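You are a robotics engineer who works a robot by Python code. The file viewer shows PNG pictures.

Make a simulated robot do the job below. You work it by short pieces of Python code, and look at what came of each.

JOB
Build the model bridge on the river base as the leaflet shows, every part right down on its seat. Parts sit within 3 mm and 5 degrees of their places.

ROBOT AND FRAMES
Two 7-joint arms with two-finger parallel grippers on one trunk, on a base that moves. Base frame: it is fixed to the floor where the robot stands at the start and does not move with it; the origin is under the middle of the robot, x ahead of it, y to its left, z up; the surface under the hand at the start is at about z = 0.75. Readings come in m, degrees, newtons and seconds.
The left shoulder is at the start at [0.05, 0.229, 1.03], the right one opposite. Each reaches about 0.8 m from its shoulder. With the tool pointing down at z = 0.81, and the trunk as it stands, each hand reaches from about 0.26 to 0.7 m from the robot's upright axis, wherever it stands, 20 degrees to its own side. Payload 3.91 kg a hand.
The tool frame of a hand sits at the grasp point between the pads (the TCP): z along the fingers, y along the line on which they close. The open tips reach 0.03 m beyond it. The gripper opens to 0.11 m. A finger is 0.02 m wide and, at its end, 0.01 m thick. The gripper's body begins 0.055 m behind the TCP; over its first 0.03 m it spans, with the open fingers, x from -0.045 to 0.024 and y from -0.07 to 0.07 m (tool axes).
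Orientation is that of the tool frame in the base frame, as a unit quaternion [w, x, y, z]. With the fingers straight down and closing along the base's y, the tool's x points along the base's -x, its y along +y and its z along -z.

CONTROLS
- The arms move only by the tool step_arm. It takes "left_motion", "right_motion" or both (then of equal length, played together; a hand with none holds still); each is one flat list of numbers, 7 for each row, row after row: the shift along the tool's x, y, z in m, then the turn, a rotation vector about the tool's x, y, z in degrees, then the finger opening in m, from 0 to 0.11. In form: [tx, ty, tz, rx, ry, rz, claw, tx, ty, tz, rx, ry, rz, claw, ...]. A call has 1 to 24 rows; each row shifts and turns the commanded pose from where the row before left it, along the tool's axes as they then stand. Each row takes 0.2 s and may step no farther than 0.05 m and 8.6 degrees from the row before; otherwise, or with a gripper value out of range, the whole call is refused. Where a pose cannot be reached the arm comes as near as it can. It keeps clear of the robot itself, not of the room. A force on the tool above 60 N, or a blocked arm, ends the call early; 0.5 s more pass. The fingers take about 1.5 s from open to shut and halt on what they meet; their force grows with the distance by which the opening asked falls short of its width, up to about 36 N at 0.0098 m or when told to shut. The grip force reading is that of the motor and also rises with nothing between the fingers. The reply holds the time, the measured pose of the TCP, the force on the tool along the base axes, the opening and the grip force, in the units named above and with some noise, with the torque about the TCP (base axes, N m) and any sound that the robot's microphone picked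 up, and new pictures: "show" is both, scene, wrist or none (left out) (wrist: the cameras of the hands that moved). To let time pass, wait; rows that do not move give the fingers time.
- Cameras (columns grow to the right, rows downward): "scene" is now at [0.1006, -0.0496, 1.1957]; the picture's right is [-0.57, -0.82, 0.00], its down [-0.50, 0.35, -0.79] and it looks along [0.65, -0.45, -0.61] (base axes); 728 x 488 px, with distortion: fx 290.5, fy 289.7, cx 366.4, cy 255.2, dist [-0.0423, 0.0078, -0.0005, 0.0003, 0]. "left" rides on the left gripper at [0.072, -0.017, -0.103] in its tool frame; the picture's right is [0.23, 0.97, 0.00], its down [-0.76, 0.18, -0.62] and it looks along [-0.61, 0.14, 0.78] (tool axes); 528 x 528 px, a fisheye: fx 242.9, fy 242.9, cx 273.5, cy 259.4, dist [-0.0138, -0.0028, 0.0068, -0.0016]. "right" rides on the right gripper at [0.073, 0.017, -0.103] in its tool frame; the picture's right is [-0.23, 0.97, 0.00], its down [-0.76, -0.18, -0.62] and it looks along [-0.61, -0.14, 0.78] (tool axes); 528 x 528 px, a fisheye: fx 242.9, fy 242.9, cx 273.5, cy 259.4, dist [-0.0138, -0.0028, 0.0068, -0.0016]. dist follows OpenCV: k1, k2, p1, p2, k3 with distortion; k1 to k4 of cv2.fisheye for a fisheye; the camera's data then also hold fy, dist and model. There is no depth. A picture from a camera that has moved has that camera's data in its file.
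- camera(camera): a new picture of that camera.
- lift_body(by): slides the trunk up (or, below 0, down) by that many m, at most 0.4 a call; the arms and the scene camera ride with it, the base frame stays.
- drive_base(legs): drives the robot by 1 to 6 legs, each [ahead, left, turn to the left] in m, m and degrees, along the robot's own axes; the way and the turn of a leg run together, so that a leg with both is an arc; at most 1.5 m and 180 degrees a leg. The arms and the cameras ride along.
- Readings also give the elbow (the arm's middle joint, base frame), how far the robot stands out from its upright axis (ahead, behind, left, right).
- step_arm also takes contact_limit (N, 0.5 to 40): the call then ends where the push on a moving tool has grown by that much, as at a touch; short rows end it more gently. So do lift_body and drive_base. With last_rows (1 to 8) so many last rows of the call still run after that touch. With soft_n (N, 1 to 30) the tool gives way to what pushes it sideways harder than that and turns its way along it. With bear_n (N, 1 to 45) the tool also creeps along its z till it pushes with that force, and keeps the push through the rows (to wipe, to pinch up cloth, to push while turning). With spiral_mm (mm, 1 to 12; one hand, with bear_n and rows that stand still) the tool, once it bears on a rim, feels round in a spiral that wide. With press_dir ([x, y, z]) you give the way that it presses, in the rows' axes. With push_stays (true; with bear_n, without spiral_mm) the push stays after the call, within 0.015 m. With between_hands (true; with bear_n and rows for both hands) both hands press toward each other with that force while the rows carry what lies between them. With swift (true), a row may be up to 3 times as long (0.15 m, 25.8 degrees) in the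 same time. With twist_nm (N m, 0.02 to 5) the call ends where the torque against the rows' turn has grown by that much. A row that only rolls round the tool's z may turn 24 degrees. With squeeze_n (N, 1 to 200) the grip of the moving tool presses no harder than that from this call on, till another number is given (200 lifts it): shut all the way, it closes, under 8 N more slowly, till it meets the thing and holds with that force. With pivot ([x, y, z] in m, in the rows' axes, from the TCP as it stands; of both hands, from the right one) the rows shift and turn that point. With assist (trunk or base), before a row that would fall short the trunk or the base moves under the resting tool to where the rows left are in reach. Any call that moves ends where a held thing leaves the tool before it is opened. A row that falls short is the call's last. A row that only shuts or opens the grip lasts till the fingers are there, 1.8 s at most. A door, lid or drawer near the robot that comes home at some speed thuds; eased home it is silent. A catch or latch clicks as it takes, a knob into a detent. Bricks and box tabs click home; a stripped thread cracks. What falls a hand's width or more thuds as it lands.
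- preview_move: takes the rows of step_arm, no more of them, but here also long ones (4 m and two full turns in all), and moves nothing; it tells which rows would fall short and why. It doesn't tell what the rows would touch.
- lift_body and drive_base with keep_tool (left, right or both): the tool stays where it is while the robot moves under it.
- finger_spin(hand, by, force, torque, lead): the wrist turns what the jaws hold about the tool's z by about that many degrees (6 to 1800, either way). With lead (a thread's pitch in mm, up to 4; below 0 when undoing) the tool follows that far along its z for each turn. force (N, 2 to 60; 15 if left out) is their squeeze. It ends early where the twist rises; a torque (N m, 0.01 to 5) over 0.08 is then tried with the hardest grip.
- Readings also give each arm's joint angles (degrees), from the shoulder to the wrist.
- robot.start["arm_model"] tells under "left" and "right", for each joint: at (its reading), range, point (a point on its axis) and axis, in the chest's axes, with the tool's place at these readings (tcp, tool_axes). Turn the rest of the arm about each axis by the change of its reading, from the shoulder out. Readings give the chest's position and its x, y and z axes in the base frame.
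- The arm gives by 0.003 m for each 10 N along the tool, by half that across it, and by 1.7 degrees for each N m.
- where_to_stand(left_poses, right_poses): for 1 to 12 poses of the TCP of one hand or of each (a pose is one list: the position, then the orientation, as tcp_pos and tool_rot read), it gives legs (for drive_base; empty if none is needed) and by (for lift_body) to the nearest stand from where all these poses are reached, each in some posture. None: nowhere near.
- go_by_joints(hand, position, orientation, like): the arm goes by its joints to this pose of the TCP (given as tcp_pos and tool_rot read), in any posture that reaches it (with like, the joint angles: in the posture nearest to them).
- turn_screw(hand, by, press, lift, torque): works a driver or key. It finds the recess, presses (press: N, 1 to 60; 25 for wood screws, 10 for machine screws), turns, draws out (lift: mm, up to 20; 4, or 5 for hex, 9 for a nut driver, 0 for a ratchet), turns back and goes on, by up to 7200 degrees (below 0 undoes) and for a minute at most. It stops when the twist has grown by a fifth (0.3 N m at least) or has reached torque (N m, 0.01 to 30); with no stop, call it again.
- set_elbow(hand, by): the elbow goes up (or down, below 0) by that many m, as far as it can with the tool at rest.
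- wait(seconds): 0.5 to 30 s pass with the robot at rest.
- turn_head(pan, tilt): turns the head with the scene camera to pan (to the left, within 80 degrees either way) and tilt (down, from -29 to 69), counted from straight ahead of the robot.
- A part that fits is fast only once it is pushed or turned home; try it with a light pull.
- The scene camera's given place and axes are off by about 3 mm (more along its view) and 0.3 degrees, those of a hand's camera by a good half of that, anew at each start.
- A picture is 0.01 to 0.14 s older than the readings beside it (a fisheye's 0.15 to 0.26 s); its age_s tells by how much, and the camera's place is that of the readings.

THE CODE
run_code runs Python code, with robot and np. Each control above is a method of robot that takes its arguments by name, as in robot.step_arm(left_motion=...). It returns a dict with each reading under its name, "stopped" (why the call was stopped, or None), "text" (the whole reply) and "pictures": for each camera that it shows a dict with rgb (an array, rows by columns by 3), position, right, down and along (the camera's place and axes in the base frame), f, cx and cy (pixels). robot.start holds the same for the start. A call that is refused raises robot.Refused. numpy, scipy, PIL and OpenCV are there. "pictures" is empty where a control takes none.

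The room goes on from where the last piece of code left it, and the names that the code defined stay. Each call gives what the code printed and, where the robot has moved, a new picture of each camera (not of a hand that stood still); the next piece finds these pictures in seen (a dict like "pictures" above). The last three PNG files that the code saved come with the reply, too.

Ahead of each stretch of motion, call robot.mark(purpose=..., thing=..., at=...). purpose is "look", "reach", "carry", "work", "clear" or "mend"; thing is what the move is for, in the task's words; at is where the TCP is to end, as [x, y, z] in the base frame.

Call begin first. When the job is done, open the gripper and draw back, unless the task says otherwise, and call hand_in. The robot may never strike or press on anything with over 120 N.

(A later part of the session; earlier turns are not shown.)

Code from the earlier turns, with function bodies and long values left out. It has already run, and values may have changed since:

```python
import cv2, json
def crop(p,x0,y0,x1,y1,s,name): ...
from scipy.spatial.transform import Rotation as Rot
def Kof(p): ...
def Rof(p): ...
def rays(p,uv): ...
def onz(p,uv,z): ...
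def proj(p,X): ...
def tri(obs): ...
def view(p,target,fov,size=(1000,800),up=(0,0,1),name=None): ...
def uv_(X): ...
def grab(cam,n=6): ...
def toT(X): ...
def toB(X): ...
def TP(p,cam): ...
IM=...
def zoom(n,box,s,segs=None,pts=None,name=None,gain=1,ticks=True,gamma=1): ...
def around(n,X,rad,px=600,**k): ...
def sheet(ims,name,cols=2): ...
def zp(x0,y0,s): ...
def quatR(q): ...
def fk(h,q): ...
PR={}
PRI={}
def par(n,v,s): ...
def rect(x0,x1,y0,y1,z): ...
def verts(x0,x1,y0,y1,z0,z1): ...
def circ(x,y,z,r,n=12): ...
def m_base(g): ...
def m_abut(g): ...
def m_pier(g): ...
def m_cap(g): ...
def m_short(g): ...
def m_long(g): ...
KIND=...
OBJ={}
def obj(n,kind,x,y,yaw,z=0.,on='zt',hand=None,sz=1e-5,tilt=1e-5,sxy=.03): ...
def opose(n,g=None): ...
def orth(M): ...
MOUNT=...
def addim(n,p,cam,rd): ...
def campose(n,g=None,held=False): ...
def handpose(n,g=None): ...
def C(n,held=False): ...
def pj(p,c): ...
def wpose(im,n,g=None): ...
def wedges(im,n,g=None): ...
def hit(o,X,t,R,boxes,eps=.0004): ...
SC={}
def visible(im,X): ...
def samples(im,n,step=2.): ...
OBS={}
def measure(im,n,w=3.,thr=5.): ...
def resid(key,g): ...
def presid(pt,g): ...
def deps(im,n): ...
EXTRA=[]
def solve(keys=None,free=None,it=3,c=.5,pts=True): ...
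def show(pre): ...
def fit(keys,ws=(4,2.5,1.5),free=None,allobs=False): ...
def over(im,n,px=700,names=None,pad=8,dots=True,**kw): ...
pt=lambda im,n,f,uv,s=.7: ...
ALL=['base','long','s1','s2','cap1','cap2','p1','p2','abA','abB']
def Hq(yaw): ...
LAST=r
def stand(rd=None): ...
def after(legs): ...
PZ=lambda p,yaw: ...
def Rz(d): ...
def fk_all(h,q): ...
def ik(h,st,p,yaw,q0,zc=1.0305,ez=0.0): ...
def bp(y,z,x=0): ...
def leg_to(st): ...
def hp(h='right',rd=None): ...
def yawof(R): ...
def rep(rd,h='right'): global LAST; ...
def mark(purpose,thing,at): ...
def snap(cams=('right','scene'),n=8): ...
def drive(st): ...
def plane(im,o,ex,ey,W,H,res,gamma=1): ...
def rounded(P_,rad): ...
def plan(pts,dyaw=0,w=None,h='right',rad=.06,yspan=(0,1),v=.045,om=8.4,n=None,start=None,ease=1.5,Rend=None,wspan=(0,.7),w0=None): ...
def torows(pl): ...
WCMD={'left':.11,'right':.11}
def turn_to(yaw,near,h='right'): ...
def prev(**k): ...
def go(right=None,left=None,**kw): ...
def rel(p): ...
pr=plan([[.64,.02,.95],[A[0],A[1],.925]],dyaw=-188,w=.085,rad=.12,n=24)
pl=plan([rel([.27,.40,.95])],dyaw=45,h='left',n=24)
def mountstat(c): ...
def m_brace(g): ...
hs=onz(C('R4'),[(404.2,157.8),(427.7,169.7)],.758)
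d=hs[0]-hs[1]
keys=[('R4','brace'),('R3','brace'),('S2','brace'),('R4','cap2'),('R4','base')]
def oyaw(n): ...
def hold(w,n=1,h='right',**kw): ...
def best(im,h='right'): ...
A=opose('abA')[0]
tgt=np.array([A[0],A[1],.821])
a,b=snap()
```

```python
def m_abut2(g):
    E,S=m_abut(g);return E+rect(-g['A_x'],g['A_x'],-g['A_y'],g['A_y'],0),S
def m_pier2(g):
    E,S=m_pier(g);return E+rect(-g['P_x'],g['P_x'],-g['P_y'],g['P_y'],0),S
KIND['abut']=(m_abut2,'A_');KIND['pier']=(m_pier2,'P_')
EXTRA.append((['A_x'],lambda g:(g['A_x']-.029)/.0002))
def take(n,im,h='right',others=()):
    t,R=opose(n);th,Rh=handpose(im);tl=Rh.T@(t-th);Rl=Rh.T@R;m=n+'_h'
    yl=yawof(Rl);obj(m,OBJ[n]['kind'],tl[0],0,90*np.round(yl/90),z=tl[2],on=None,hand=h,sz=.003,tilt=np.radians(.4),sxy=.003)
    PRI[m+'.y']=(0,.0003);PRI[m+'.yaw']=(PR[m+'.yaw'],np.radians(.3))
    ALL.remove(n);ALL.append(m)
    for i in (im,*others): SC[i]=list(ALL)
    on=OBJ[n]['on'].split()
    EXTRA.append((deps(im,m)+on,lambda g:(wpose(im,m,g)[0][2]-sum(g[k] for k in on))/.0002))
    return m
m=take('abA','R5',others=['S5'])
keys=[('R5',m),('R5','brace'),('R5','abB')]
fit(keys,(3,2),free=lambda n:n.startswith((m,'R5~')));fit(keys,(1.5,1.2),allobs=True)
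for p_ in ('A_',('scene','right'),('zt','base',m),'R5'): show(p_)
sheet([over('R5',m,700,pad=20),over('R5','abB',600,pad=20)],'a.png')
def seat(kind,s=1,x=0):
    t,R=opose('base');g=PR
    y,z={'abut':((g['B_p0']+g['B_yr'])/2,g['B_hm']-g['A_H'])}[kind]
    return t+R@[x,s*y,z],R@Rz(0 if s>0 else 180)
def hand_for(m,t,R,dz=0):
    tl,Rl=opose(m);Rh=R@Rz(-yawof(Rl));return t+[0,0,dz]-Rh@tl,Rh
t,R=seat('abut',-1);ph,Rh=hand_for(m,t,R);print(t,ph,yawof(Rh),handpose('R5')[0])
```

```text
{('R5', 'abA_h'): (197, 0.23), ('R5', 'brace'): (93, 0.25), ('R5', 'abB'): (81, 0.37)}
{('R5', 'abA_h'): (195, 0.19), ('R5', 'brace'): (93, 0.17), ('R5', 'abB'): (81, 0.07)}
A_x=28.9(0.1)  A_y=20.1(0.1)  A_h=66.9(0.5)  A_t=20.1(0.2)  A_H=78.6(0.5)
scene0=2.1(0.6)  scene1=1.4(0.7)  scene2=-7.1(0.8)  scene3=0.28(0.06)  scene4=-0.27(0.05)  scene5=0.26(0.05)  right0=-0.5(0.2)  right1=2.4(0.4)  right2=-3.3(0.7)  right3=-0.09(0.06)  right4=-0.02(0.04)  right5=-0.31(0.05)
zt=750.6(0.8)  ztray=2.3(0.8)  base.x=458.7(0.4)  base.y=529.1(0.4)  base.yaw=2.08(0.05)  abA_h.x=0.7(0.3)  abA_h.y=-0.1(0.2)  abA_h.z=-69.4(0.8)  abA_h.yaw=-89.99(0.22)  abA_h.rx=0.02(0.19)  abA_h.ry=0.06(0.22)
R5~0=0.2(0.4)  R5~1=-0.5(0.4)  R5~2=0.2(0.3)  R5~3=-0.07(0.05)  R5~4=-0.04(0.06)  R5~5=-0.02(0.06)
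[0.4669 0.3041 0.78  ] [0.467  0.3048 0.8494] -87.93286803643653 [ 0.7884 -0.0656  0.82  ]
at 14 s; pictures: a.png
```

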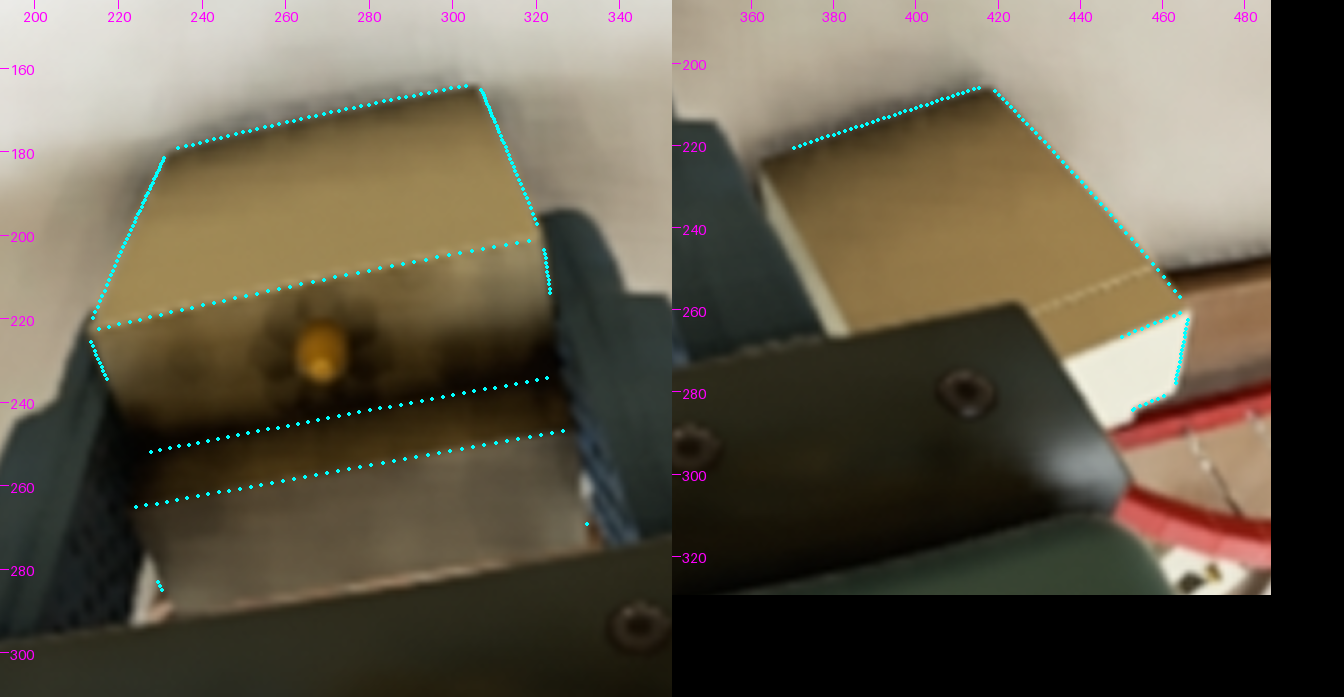

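```python
p0,R0_=best('R5')
ey_=opose('base')[1][:,1]
pre=ph+ey_*.004+[0,0,.016]
pl=plan([[p0[0],p0[1],.945],[.62,.02,.948],[*(ph+ey_*.012)[:2],.948],pre],dyaw=turn_to(yawof(Rh),88),rad=[.05,.12,.025],yspan=(.15,.8),start=(p0,R0_),v=.042,ease=3)
print(len(pl[1]));q=robot.preview_move(right_motion=torows(pl))['text'];print(q)
if 'every row' in q:
    mark('carry','first abutment',pre)
    go(right=pl)
    a,b=snap()
    keys=[(a,'base'),(a,m),(b,'base'),(b,m)]
    fit(keys[:3],(3,2),free=lambda n:n.startswith((a+'~',b+'~')));fit(keys[:3],(1.5,1.2),allobs=True)
    for p_ in ('A_','B_',('scene','right'),('zt','base',m),a): show(p_)
    print(pre,handpose(a)[0])
    sheet([over(a,m,750,pad=60,names=[m,'base']),over(b,m,700,pad=30,names=[m,'base'])],'a.png')
```

```text
20
every row is in reach
t 17.0 stopped stopped in row 14 (right hand): the held thing left the tool; the commanded pose is now the measured one | pos [0.5512 0.1612 0.9505] yaw -109.57 tilt [ 0.2  -0.12] F [-0.3  0.4 -0.1] M [-0.02  0.01  0.02] w 0.0376 gf 0.0 q [98.3, 56.9, -77.8, 118.4, -76.2, 104.5, 23.3] elbow [ 0.55 -0.13  1.06] stand [ 0.109  0.171 29.8  ]
   >> ["right joints allow a turn about the tool's z of: [150.0, -190.0]", 'heard: thud', 'stopped in row 14 (right hand): the held thing left the tool; the commanded pose is now the measured one']
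pictures ['R6', 'S6']
{('R6', 'base'): (202, 0.31), ('R6', 'abA_h'): (22, 1.17), ('S6', 'base'): (320, 0.07)}
{('R6', 'base'): (170, 0.19), ('R6', 'abA_h'): (12, 0.62), ('S6', 'base'): (320, 0.07)}
A_x=28.9(0.1)  A_y=20.1(0.1)  A_h=67.0(0.5)  A_t=20.2(0.2)  A_H=78.8(0.5)
B_L=278.4(0.4)  B_W=88.9(0.1)  B_hb=38.8(0.6)  B_hr=28.9(0.6)  B_yb=169.7(0.2)  B_yr=245.9(0.3)  B_hm=108.3(0.6)  B_wr=28.6(0.1)  B_pw=29.3(0.1)  B_p0=204.4(0.3)  B_sl=20.3(0.1)  B_sy=109.8(0.2)  B_sw=10.2(0.1)  B_lw=1.5(0.1)
scene0=2.3(0.5)  scene1=1.4(0.6)  scene2=-7.7(0.7)  scene3=0.29(0.05)  scene4=-0.28(0.05)  scene5=0.25(0.04)  right0=-0.6(0.2)  right1=2.4(0.3)  right2=-4.0(0.6)  right3=-0.11(0.05)  right4=-0.00(0.04)  right5=-0.32(0.05)
zt=751.0(0.8)  ztray=2.3(0.8)  base.x=458.3(0.4)  base.y=528.8(0.4)  base.yaw=2.09(0.05)  abA_h.x=0.4(0.3)  abA_h.y=-0.1(0.2)  abA_h.z=-69.1(0.8)  abA_h.yaw=-90.00(0.22)  abA_h.rx=-0.00(0.19)  abA_h.ry=0.04(0.21)
R6~0=0.2(0.4)  R6~1=0.7(0.4)  R6~2=-0.2(0.4)  R6~3=0.02(0.05)  R6~4=-0.01(0.06)  R6~5=-0.02(0.06)
[0.4669 0.3088 0.8654] [0.5495 0.161  0.9503]
at 18 s; pictures: scene, right, a.png
```

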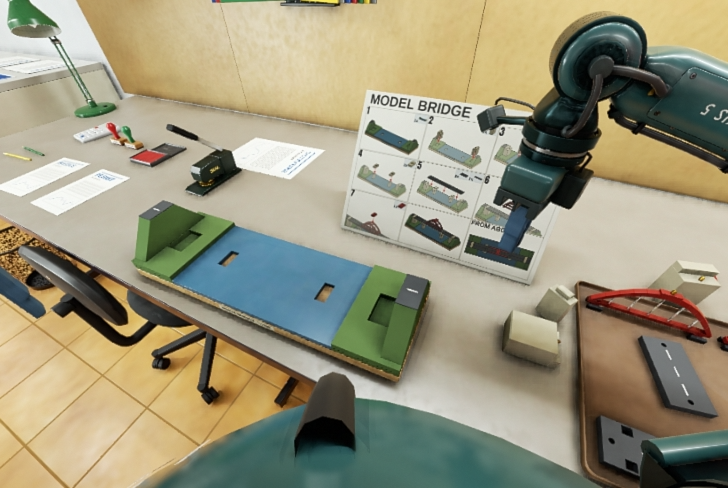

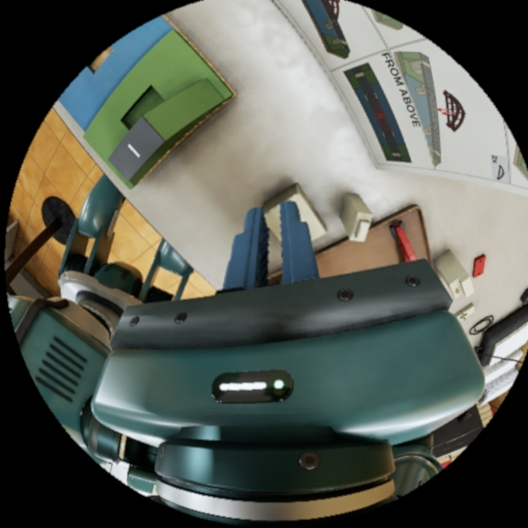

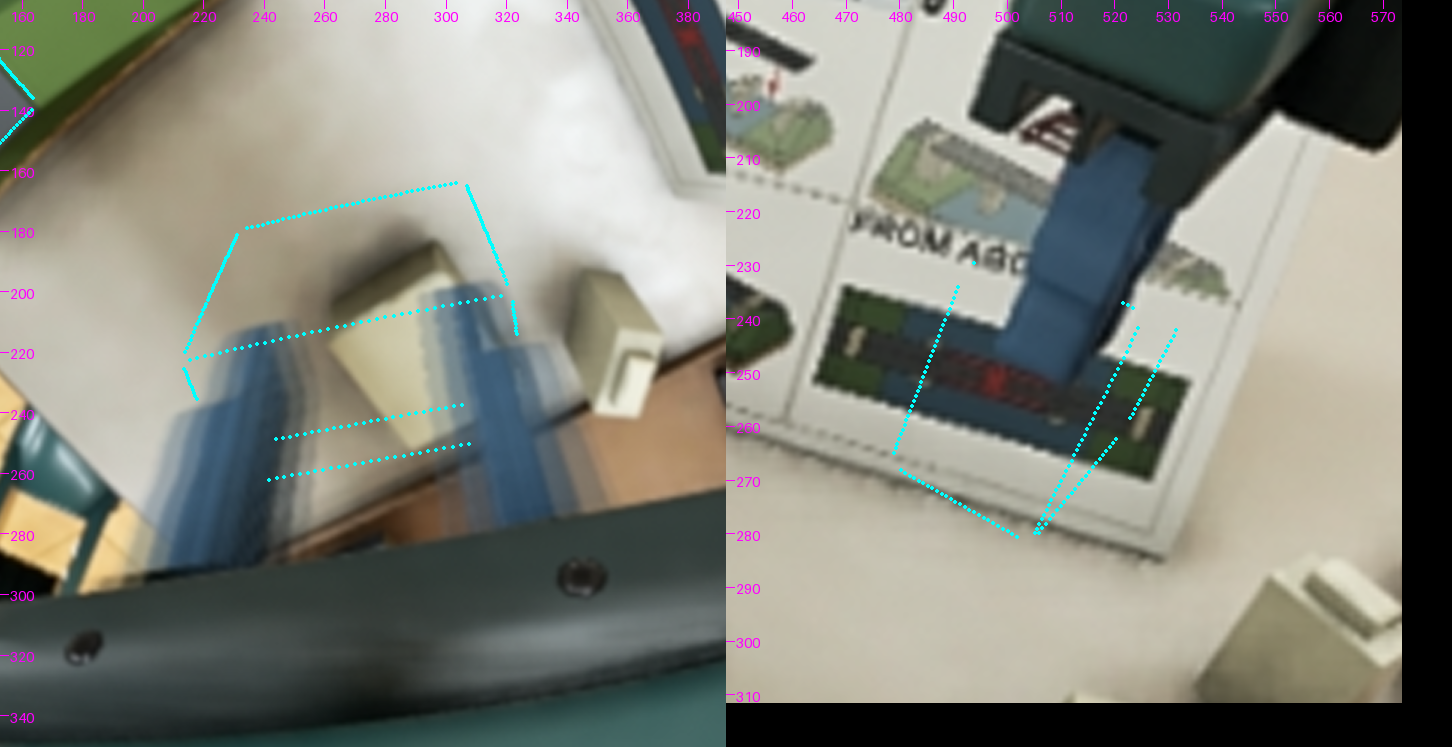

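```python
print(np.array(torows(pl)).reshape(-1,7).round(4))
OBS.pop(('R6','abA_h'),None);ALL.remove('abA_h');SC['R6']=list(ALL);SC['S6']=list(ALL)
LAST=dict(LAST);LAST['right_width']=0.
a,b=snap()
solve(it=2)
sheet([zoom(a,(245,170,385,270),6),zoom(b,(490,275,600,380),6.5),over(a,'p1',500,pad=12),over(b,'p1',500,pad=12)],'a.png')
zoom(a,(0,0,528,400),2.6,name='b.png');
```

```text
[[ 0.     -0.     -0.0062  0.      0.      0.      0.    ]
 [ 0.0001 -0.     -0.0184  0.      0.      0.      0.    ]
 [ 0.0001 -0.     -0.0306  0.      0.      0.      0.    ]
 [-0.0023 -0.0015 -0.0406  0.      0.      0.      0.    ]
 [-0.025  -0.0149 -0.0275  0.0238 -0.0269 -6.5805  0.    ]
 [-0.0333 -0.0253 -0.0028  0.0265 -0.0328 -8.207   0.    ]
 [-0.0288 -0.0305 -0.0007  0.023  -0.0319 -8.2065  0.    ]
 [-0.0192 -0.0373 -0.0005  0.0196 -0.031  -8.2067  0.    ]
 [-0.0078 -0.0412 -0.0003  0.0161 -0.03   -8.2067  0.    ]
 [ 0.0035 -0.0418 -0.0002  0.0126 -0.0291 -8.2067  0.    ]
 [ 0.0137 -0.0397 -0.      0.0092 -0.0282 -8.2066  0.    ]
 [ 0.022  -0.0358  0.      0.0057 -0.0273 -8.2066  0.    ]
 [ 0.0272 -0.032   0.      0.0022 -0.0264 -8.2065  0.    ]
 [ 0.0315 -0.0278  0.     -0.0012 -0.0255 -8.2065  0.    ]
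 [ 0.0351 -0.023   0.     -0.0045 -0.0237 -7.9104  0.    ]
 [ 0.038  -0.018   0.0001  0.      0.      0.      0.    ]
 [ 0.0181 -0.0099  0.028   0.      0.      0.      0.    ]
 [-0.0029  0.      0.0303  0.      0.      0.      0.    ]
 [-0.0018  0.      0.0182  0.      0.      0.      0.    ]
 [-0.0006  0.      0.006   0.      0.      0.      0.    ]]
pictures ['R7', 'S7']
at 18 s; pictures: a.png, b.png
```

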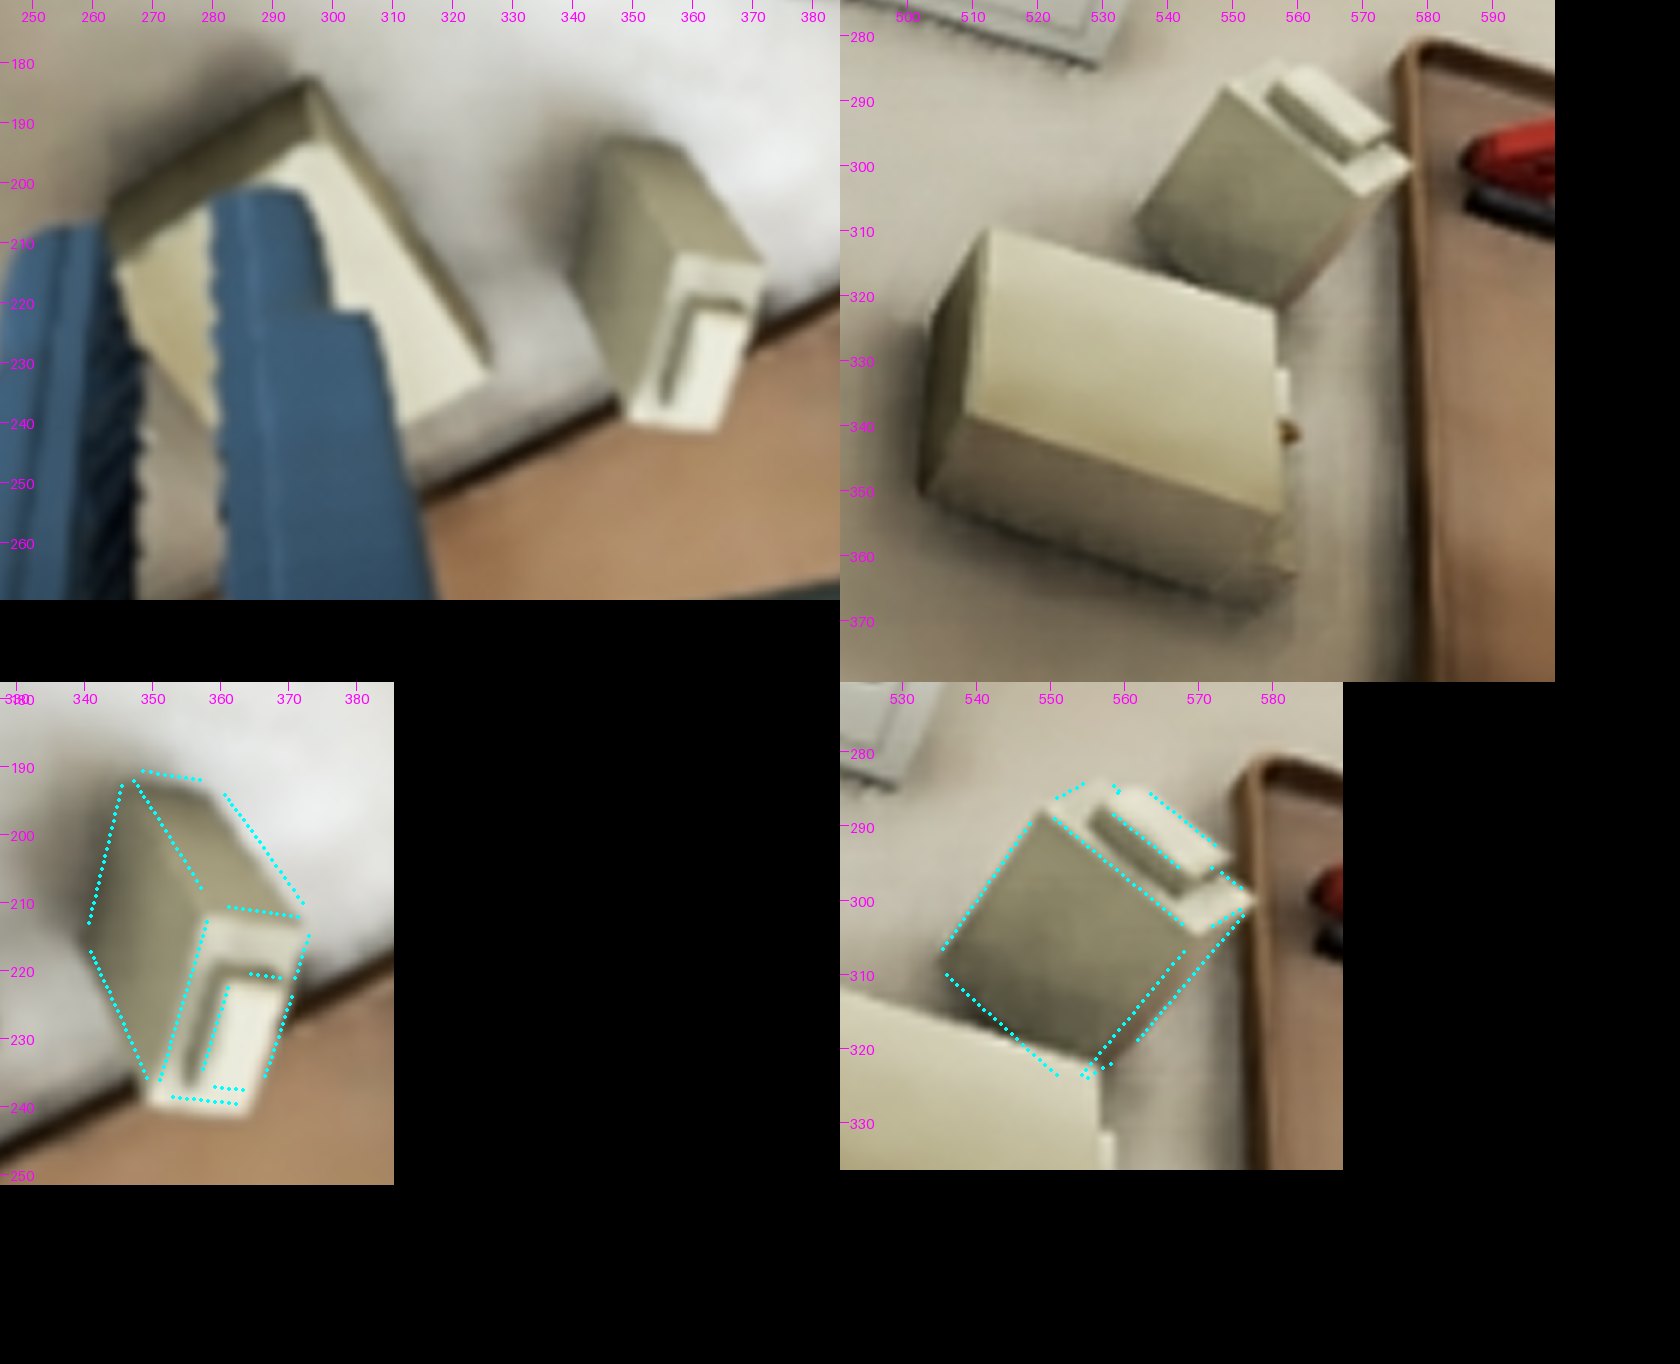

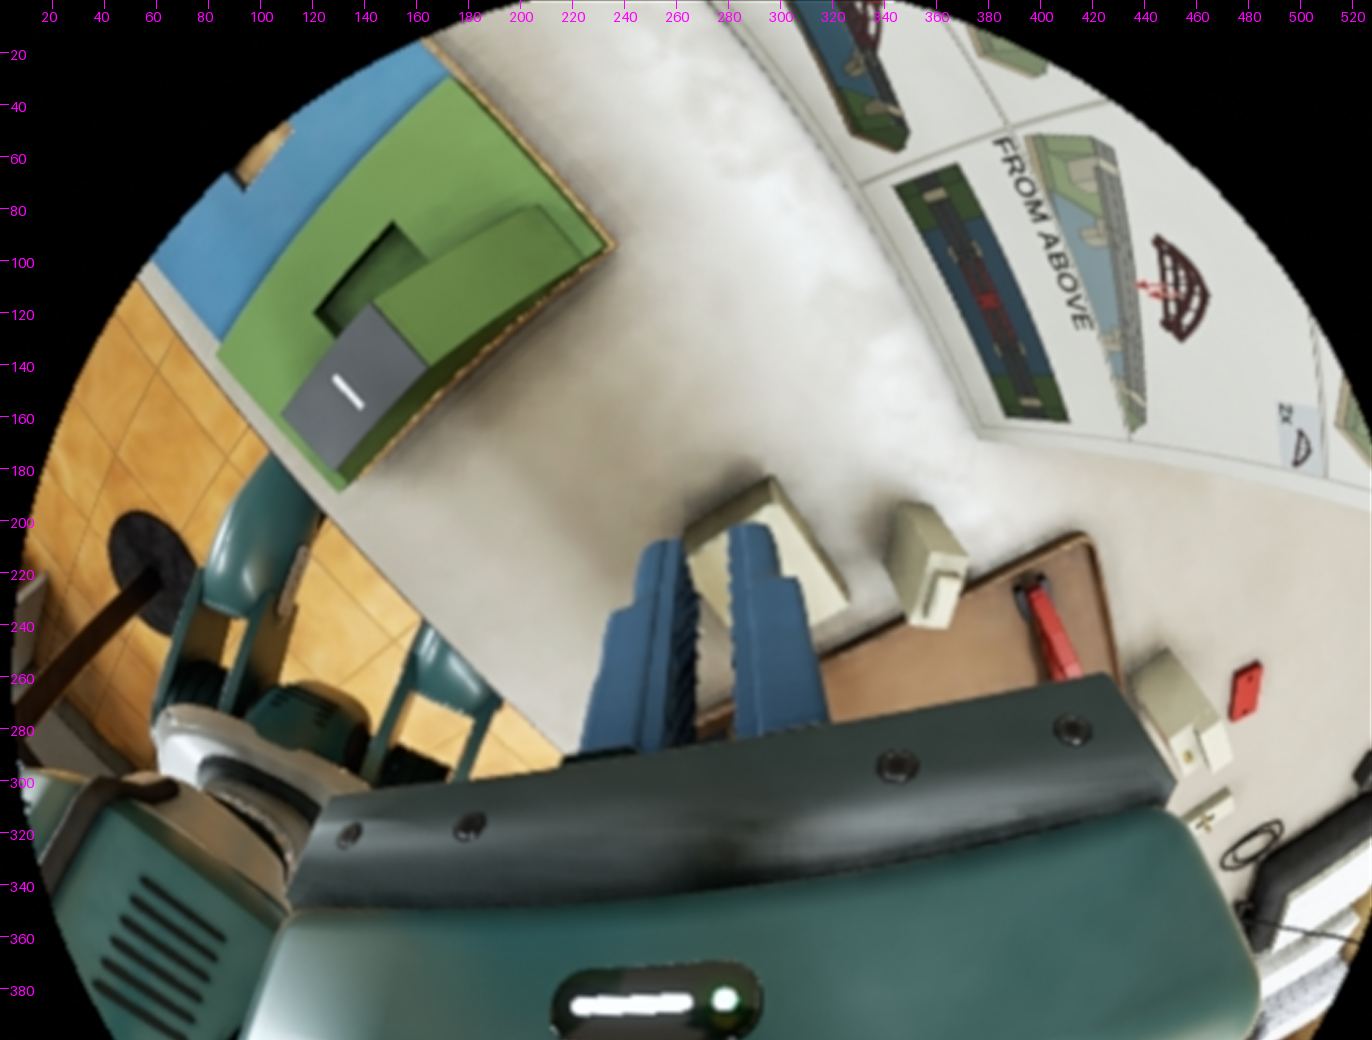

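```python
fit([('R7','base'),('S7','base')],(3,2,1.2),free=lambda n:n.startswith(('R7~','S7~')))
c4=onz(C('S7'),[(512.6,309.8),(556.7,322.1),(557.7,353.6),(508.8,338)],PR['zt']+.040);print(c4)
d=c4[0]-c4[3];o=(c4[0]+c4[3])/2;d2=(c4[0]+c4[3]-c4[1]-c4[2]);
obj('abA2','abut',o[0],o[1],np.degrees(np.arctan2(d2[1],d2[0]))+90,z=.020);par('abA2.rx',-np.pi/2,1e-6);ALL.append('abA2')
t,R=opose('p1');obj('p1b','pier',t[0],t[1],oyaw('p1'));ALL.remove('p1');ALL.append('p1b')
for i in ('R7','S7'): SC[i]=list(ALL)
IM['R7']['hands']['right']=(*IM['R7']['hands']['right'][:2],.009,IM['R7']['hands']['right'][3])
keys=[('R7','abA2'),('S7','abA2'),('R7','p1b'),('S7','p1b')]
fit(keys,(2.5,1.5,1.2),free=lambda n:n.startswith(('abA2','p1b')))
show(('abA2','p1.','p1b','R7'))
sheet([over('R7','abA2',500,pad=12),over('S7','abA2',500,pad=12),over('R7','p1b',500,pad=12),over('S7','p1b',500,pad=12)],'a.png')
def hbox(im,h,b,col=(255,0,255)):
    t,R=IM[im]['hands'][h][:2];E=rect(*b[:4],b[4])+rect(*b[:4],b[5])+verts(*b);return [(t+R@np.array(a),t+R@np.array(c),col) for a,c in E]
B1=(-.024,.045,-.07,.07,.055,.085)
sheet([zoom('S7',(460,0,640,260),3.5,segs=hbox('S7','right',B1),gamma=.55),zoom('S5',(570,120,728,280),5.2,segs=hbox('S5','right',B1),gamma=.55)],'b.png')
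sheet([zoom('S3',(400,60,560,230),4.8,segs=hbox('S3','right',B1),gamma=.55),zoom('S3',(140,50,300,220),4.8,segs=hbox('S3','left',B1),gamma=.55)],'c.png')
```

```text
{('R7', 'base'): (173, 0.17), ('S7', 'base'): (320, 0.07)}
[[0.5521 0.1136 0.7909]
 [0.5565 0.0462 0.7909]
 [0.4985 0.0445 0.7909]
 [0.4956 0.1135 0.7909]]
{('R7', 'abA2'): (70, 0.32), ('S7', 'abA2'): (127, 0.48), ('R7', 'p1b'): (74, 0.24), ('S7', 'p1b'): (68, 0.39)}
p1.x=602.2(0.3)  p1.y=45.4(0.3)  p1.yaw=52.38(0.46)  R7~0=0.6(0.3)  R7~1=1.2(0.3)  R7~2=-0.3(0.4)  R7~3=0.04(0.05)  R7~4=-0.03(0.05)  R7~5=-0.04(0.06)  abA2.x=525.4(0.3)  abA2.y=113.9(0.2)  abA2.yaw=181.60(0.37)  p1b.x=600.9(0.1)  p1b.y=45.9(0.2)  p1b.yaw=52.92(0.77)
at 18 s; pictures: a.png, b.png, c.png
```

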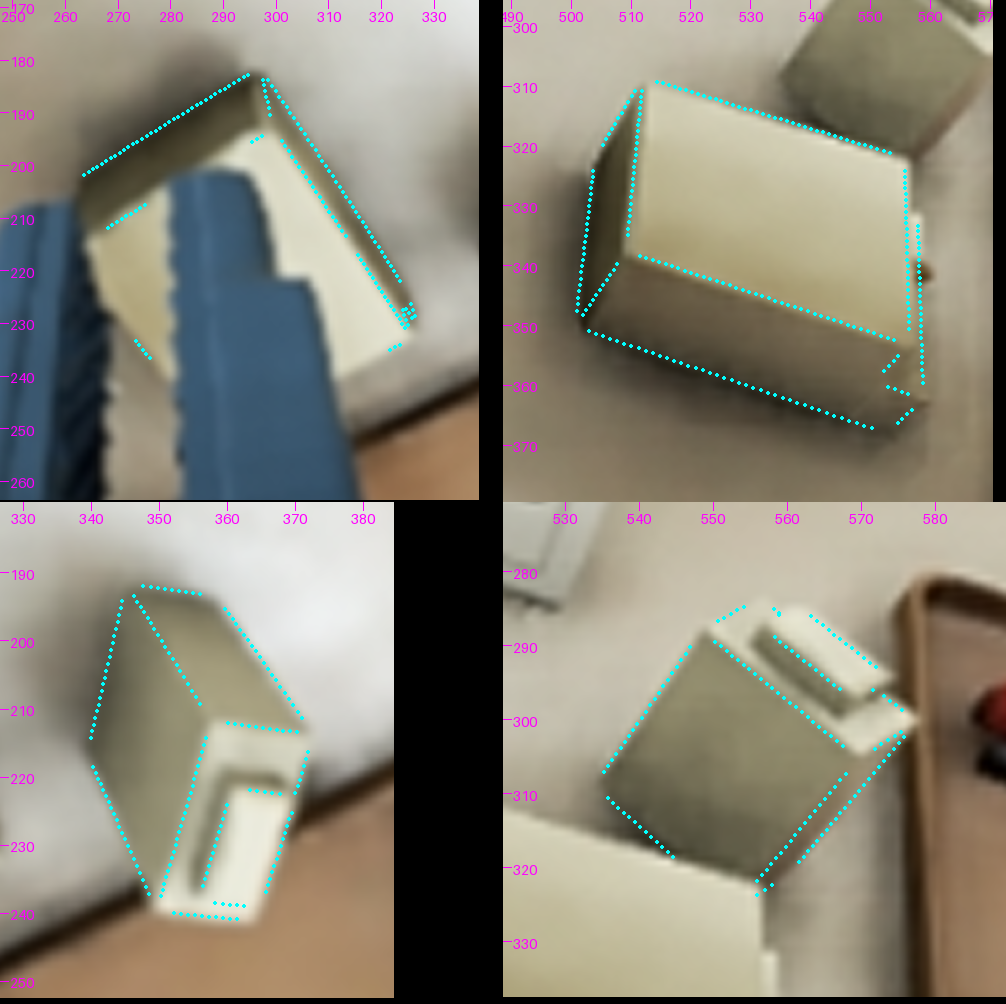

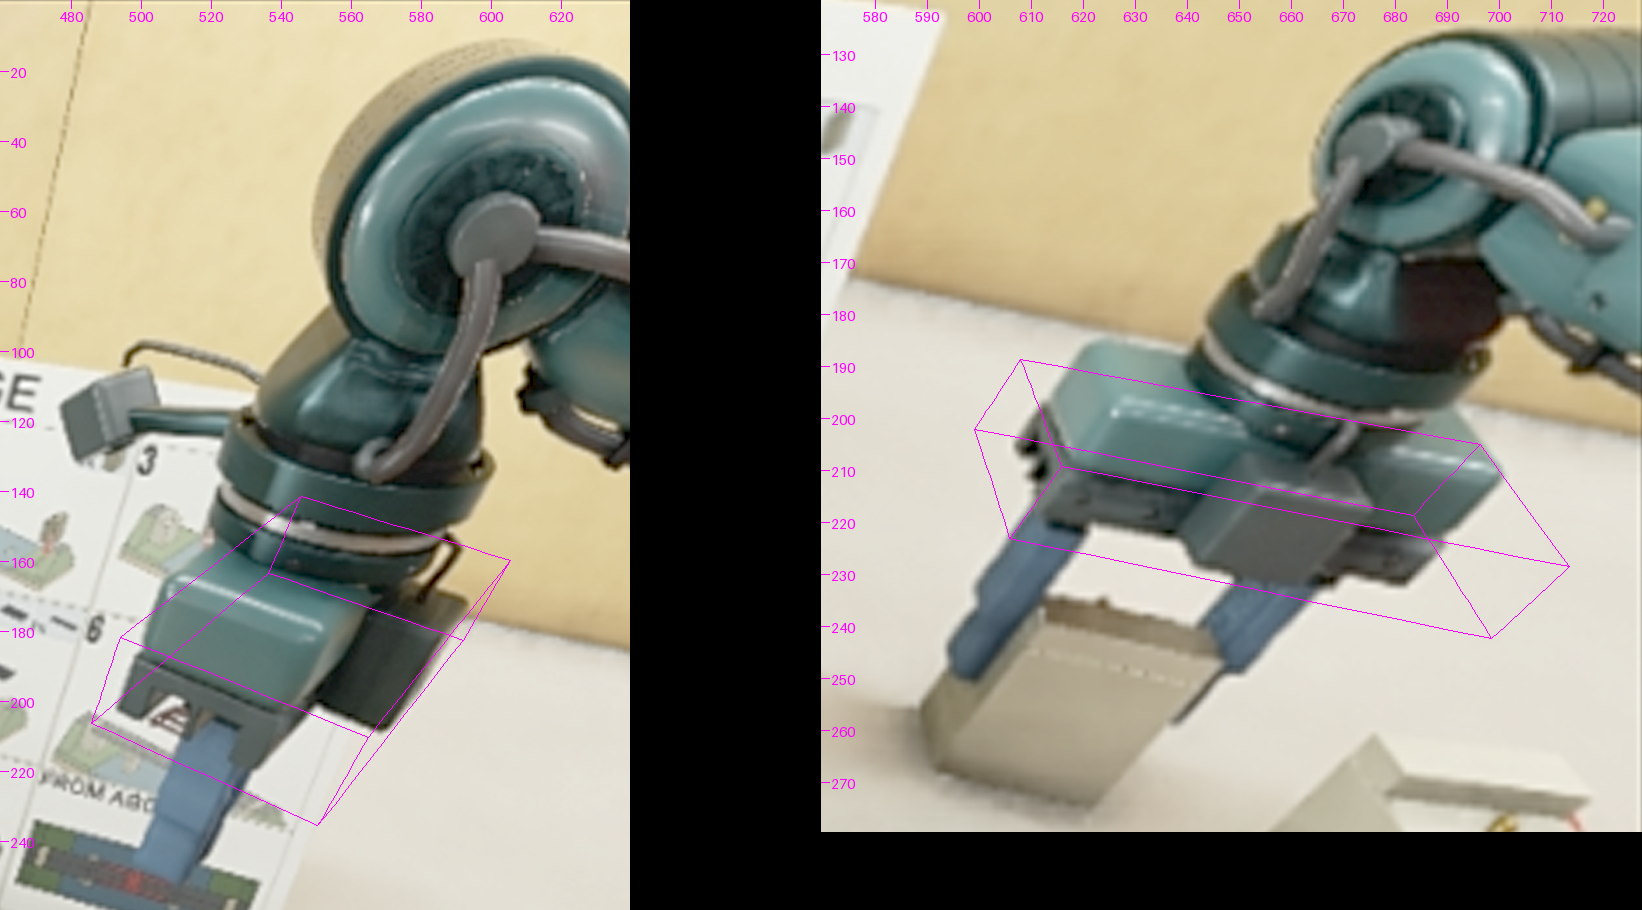

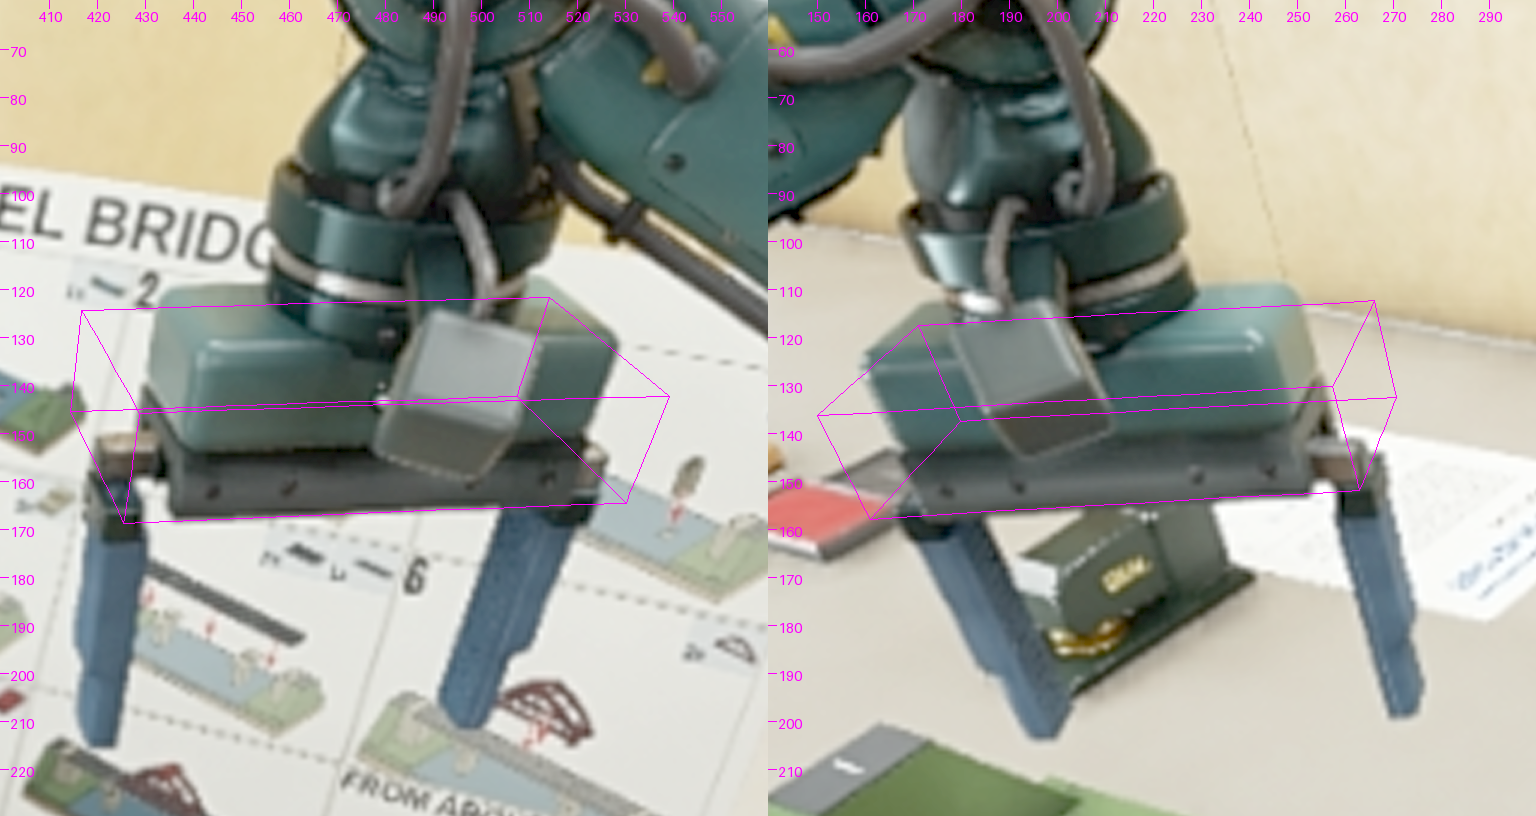

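```python
def Ry(d): return Rot.from_euler('y',d,degrees=True).as_matrix()
def plan2(pts,Rend,w=None,**k):
    pl=plan(pts,Rend=Rend,**k)
    if w is not None: pl=(pl[0],[(p,R,w) for p,R,_ in pl[1]])
    return pl
def chain(poses,start=None,w=.07): return (start or hp(),[(np.array(p),R,w) for p,R in poses])
tA,RA=opose('abA2')
for th in (40,45):
    Rg=Rz(oyaw('abA2')+90)@Ry(th);pg=tA+RA@[.0015,-.0145,.045]
    tl=Rg.T@(tA-pg);Rl=Rg.T@RA
    t,R=seat('abut',-1);Rp=R@Rl.T;pp=t-Rp@tl
    print(th,pg,pp,Rot.from_matrix(Rp).as_euler('ZYX',degrees=True))
    up=np.array([0,0,1.])
    q=robot.preview_move(right_motion=torows(chain([(pg+up*.06,Rg),(pg,Rg),(pg+up*.08,Rg),([.49,.2,.925],Rz(-88)@Ry(0)),([pp[0],pp[1]+.012,.925],Rp),(pp+up*.016,Rp),(pp,Rp)])))
    print(q['text'])
```

```text
40 [0.5252 0.0689 0.7854] [0.4646 0.3183 0.8254] [-87.9133 -50.       0.    ]
every row is in reach
45 [0.5252 0.0689 0.7854] [0.4646 0.3183 0.8254] [-87.9133 -45.       0.    ]
every row is in reach
at 18 s; pictures: scene
```

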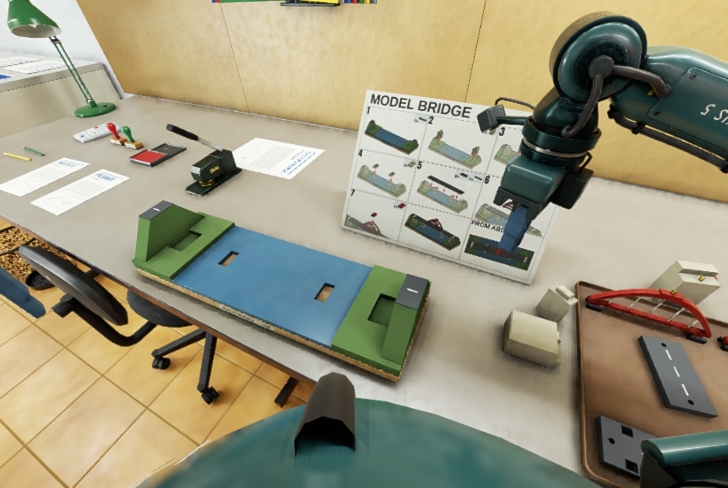

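```python
Rg=Rz(oyaw('abA2')+90)@Ry(40);pg=tA+RA@[.001,-.0145,.045]
pl=plan2([pg+[0,.005,.09],pg+up*.055],Rg,w=.072,start=best('R7'),yspan=(0,.9),ease=2,v=.03)
print(len(pl[1]))
mark('mend','fallen abutment',pg)
go(right=pl,squeeze_n=200);CMD=pl[1][-1][:2]
a,b=snap()
keys=[(a,'abA2'),(a,'p1b'),(a,'base')]
fit(keys,(3,2),free=lambda n:n.startswith(a+'~'));fit(keys,(1.5,1.2),allobs=True)
for p_ in ('A_','P_',('scene','right'),('zt','base','abA2','p1b'),a): show(p_)
print(CMD[0],handpose(a)[0])
sheet([over(a,'abA2',750,pad=40),over(a,'p1b',600,pad=20)],'a.png')
```

```text
8
t 19.9 stopped None | pos [0.5275 0.0679 0.8409] yaw -88.30 tilt [  1.09 -36.95] F [ 0.2 -0.6 -1.3] M [ 0.03  0.02 -0.01] w 0.0719 gf 0.0 q [80.5, 105.6, -91.9, 135.2, -69.2, 48.0, -44.0] elbow [ 0.36 -0.3   1.04] stand [ 0.109  0.171 29.8  ]
   >> ["right joints allow a turn about the tool's z of: [220.0, -130.0]"]
pictures ['R8', 'S8']
{('R8', 'abA2'): (76, 0.7), ('R8', 'p1b'): (5, 1.67), ('R8', 'base'): (59, 1.41)}
{('R8', 'abA2'): (77, 0.43), ('R8', 'p1b'): (3, 0.41), ('R8', 'base'): (25, 0.51)}
A_x=28.9(0.1)  A_y=20.1(0.1)  A_h=68.3(0.3)  A_t=20.1(0.2)  A_H=80.0(0.3)
P_x=20.0(0.1)  P_y=10.1(0.1)  P_h=62.2(0.3)  P_a=11.9(0.1)  P_b=6.2(0.1)  P_H=70.5(0.3)
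scene0=2.6(0.5)  scene1=1.4(0.6)  scene2=-8.0(0.6)  scene3=0.27(0.05)  scene4=-0.30(0.05)  scene5=0.26(0.04)  right0=-0.6(0.2)  right1=2.4(0.3)  right2=-4.4(0.5)  right3=-0.06(0.05)  right4=0.02(0.04)  right5=-0.33(0.04)
zt=749.6(0.6)  ztray=2.6(0.8)  base.x=458.1(0.4)  base.y=528.8(0.4)  base.yaw=2.10(0.05)  abA2.x=525.3(0.3)  abA2.y=113.7(0.3)  abA2.yaw=181.77(0.30)  p1b.x=600.8(0.3)  p1b.y=45.6(0.4)  p1b.yaw=53.19(0.68)
R8~0=0.1(0.3)  R8~1=0.1(0.4)  R8~2=0.9(0.4)  R8~3=0.05(0.06)  R8~4=0.00(0.06)  R8~5=-0.01(0.05)
[0.5257 0.0689 0.8404] [0.5246 0.0692 0.842 ]
at 20 s; pictures: scene, right, a.png
```

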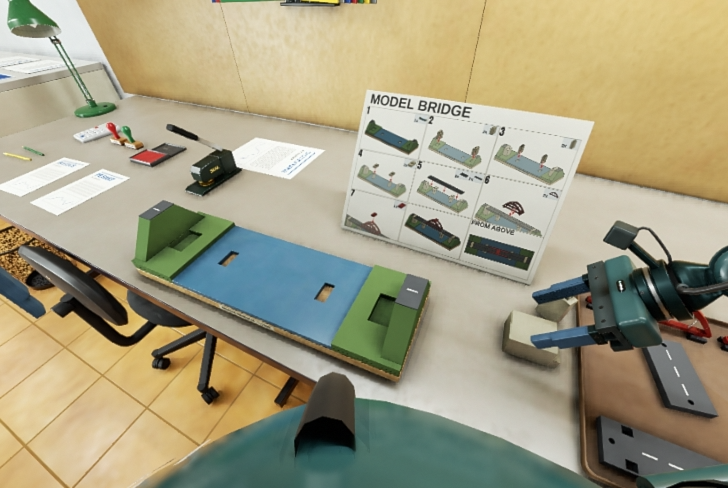

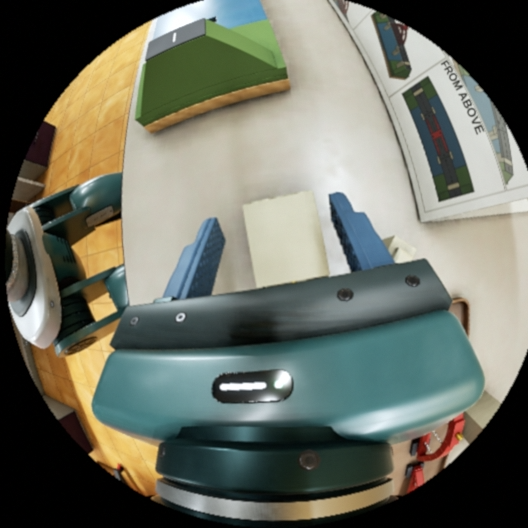

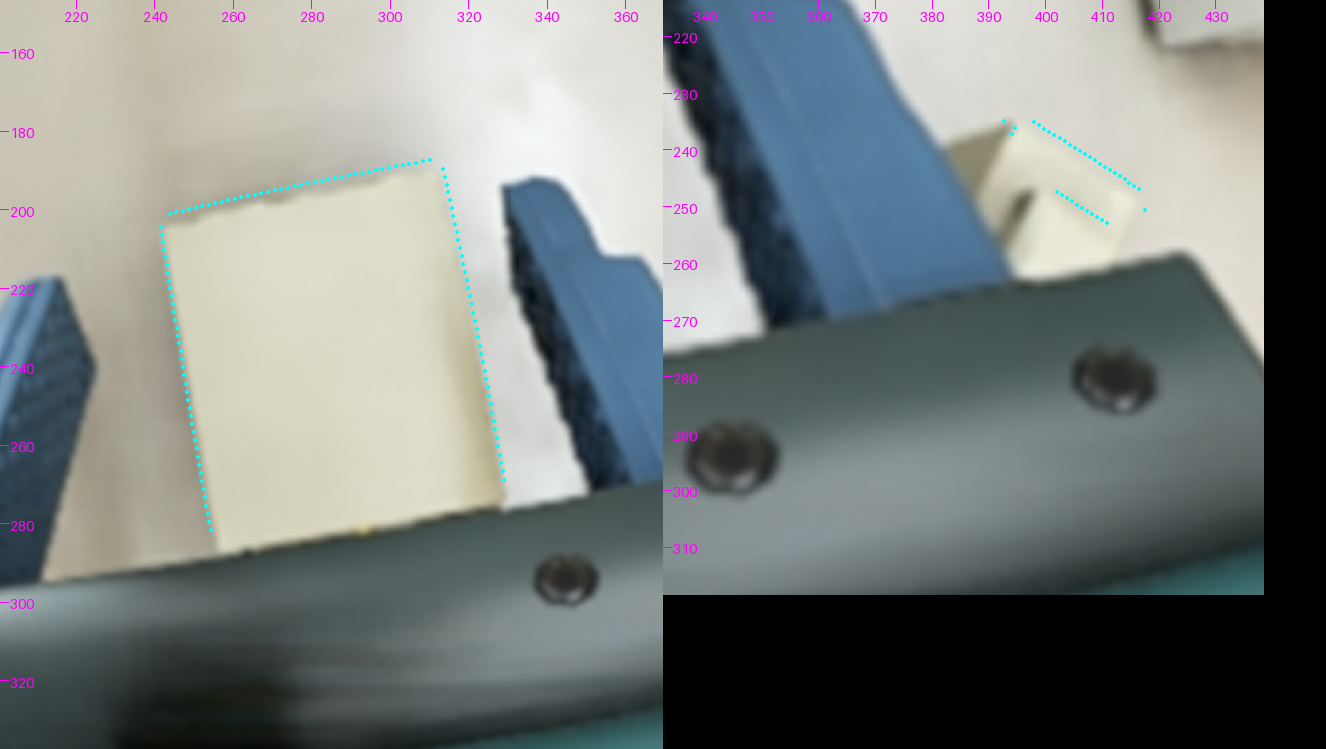

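```python
ps=[robot.camera(camera='right')['pictures']['right'] for _ in range(10)]
def shift(A_,B_,box):
    x0,y0,x1,y1=box;g=lambda z:cv2.GaussianBlur(z[y0:y1,x0:x1].astype(np.float32).mean(2),(0,0),1)
    W_=np.eye(2,3,dtype=np.float32);cv2.findTransformECC(g(A_),g(B_),W_,cv2.MOTION_TRANSLATION);return W_[:,2]
for p in ps+[seen['right']]: print(p['age_s'],p['position'],shift(IM['R8']['rgb'],p['rgb'],(130,20,300,140)),shift(IM['R8']['rgb'],p['rgb'],(390,60,480,210)))
print(toB(IM['R8']['position']))
mountstat('right')
```

```text
0.241 [ 0.4002 -0.3702  0.967 ] [0.0011 0.    ] [ 0.0014 -0.0017]
0.241 [ 0.4002 -0.3702  0.967 ] [-0.0021  0.0162] [ 0.0009 -0.003 ]
0.241 [ 0.4002 -0.3702  0.967 ] [-0.0029 -0.0029] [-0.0021 -0.0011]
0.241 [ 0.4002 -0.3702  0.967 ] [-0.0049 -0.0182] [-0.0013  0.0001]
0.241 [ 0.4002 -0.3702  0.967 ] [-0.0026  0.0126] [ 0.0005 -0.0036]
0.241 [ 0.4002 -0.3702  0.967 ] [ 0.0004 -0.0043] [0.0001 0.0001]
0.241 [ 0.4002 -0.3702  0.967 ] [0.0022 0.0236] [-0.0009 -0.003 ]
0.241 [ 0.4002 -0.3702  0.967 ] [-0.0017 -0.0028] [-0.0015 -0.001 ]
0.241 [ 0.4002 -0.3702  0.967 ] [0.0003 0.0261] [ 0.0003 -0.001 ]
0.241 [ 0.4002 -0.3702  0.967 ] [0.003  0.0092] [-0.0006 -0.0023]
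0.241 [ 0.4002 -0.3702  0.967 ] [0.0036 0.0202] [ 0.0018 -0.0015]
[ 0.4002 -0.3702  0.967 ]
R0 [-72.9   18.5  101.8    0.06  -0.    -0.02]
R2 [-74.09  18.3  103.7   -0.01  -0.01   0.01]
R3 [-73.99  18.31 103.3    0.01  -0.01   0.03]
R4 [-73.13  16.53 105.07   0.    -0.17   0.05]
R5 [-71.23  15.57 102.05   0.11   0.1   -0.1 ]
R6 [-71.71  15.97 102.87  -0.04  -0.01  -0.01]
R7 [-71.4   16.31 102.71  -0.06  -0.    -0.29]
R8 [-74.37  14.18 102.24   0.13  -0.06   0.03]
mean [-72.85  16.71 102.97   0.03  -0.02  -0.04] sd [1.19 1.45 0.99 0.06 0.07 0.1 ] [-73.2  17.4 102.9]
at 20 s; pictures: none, as the robot has not moved
```

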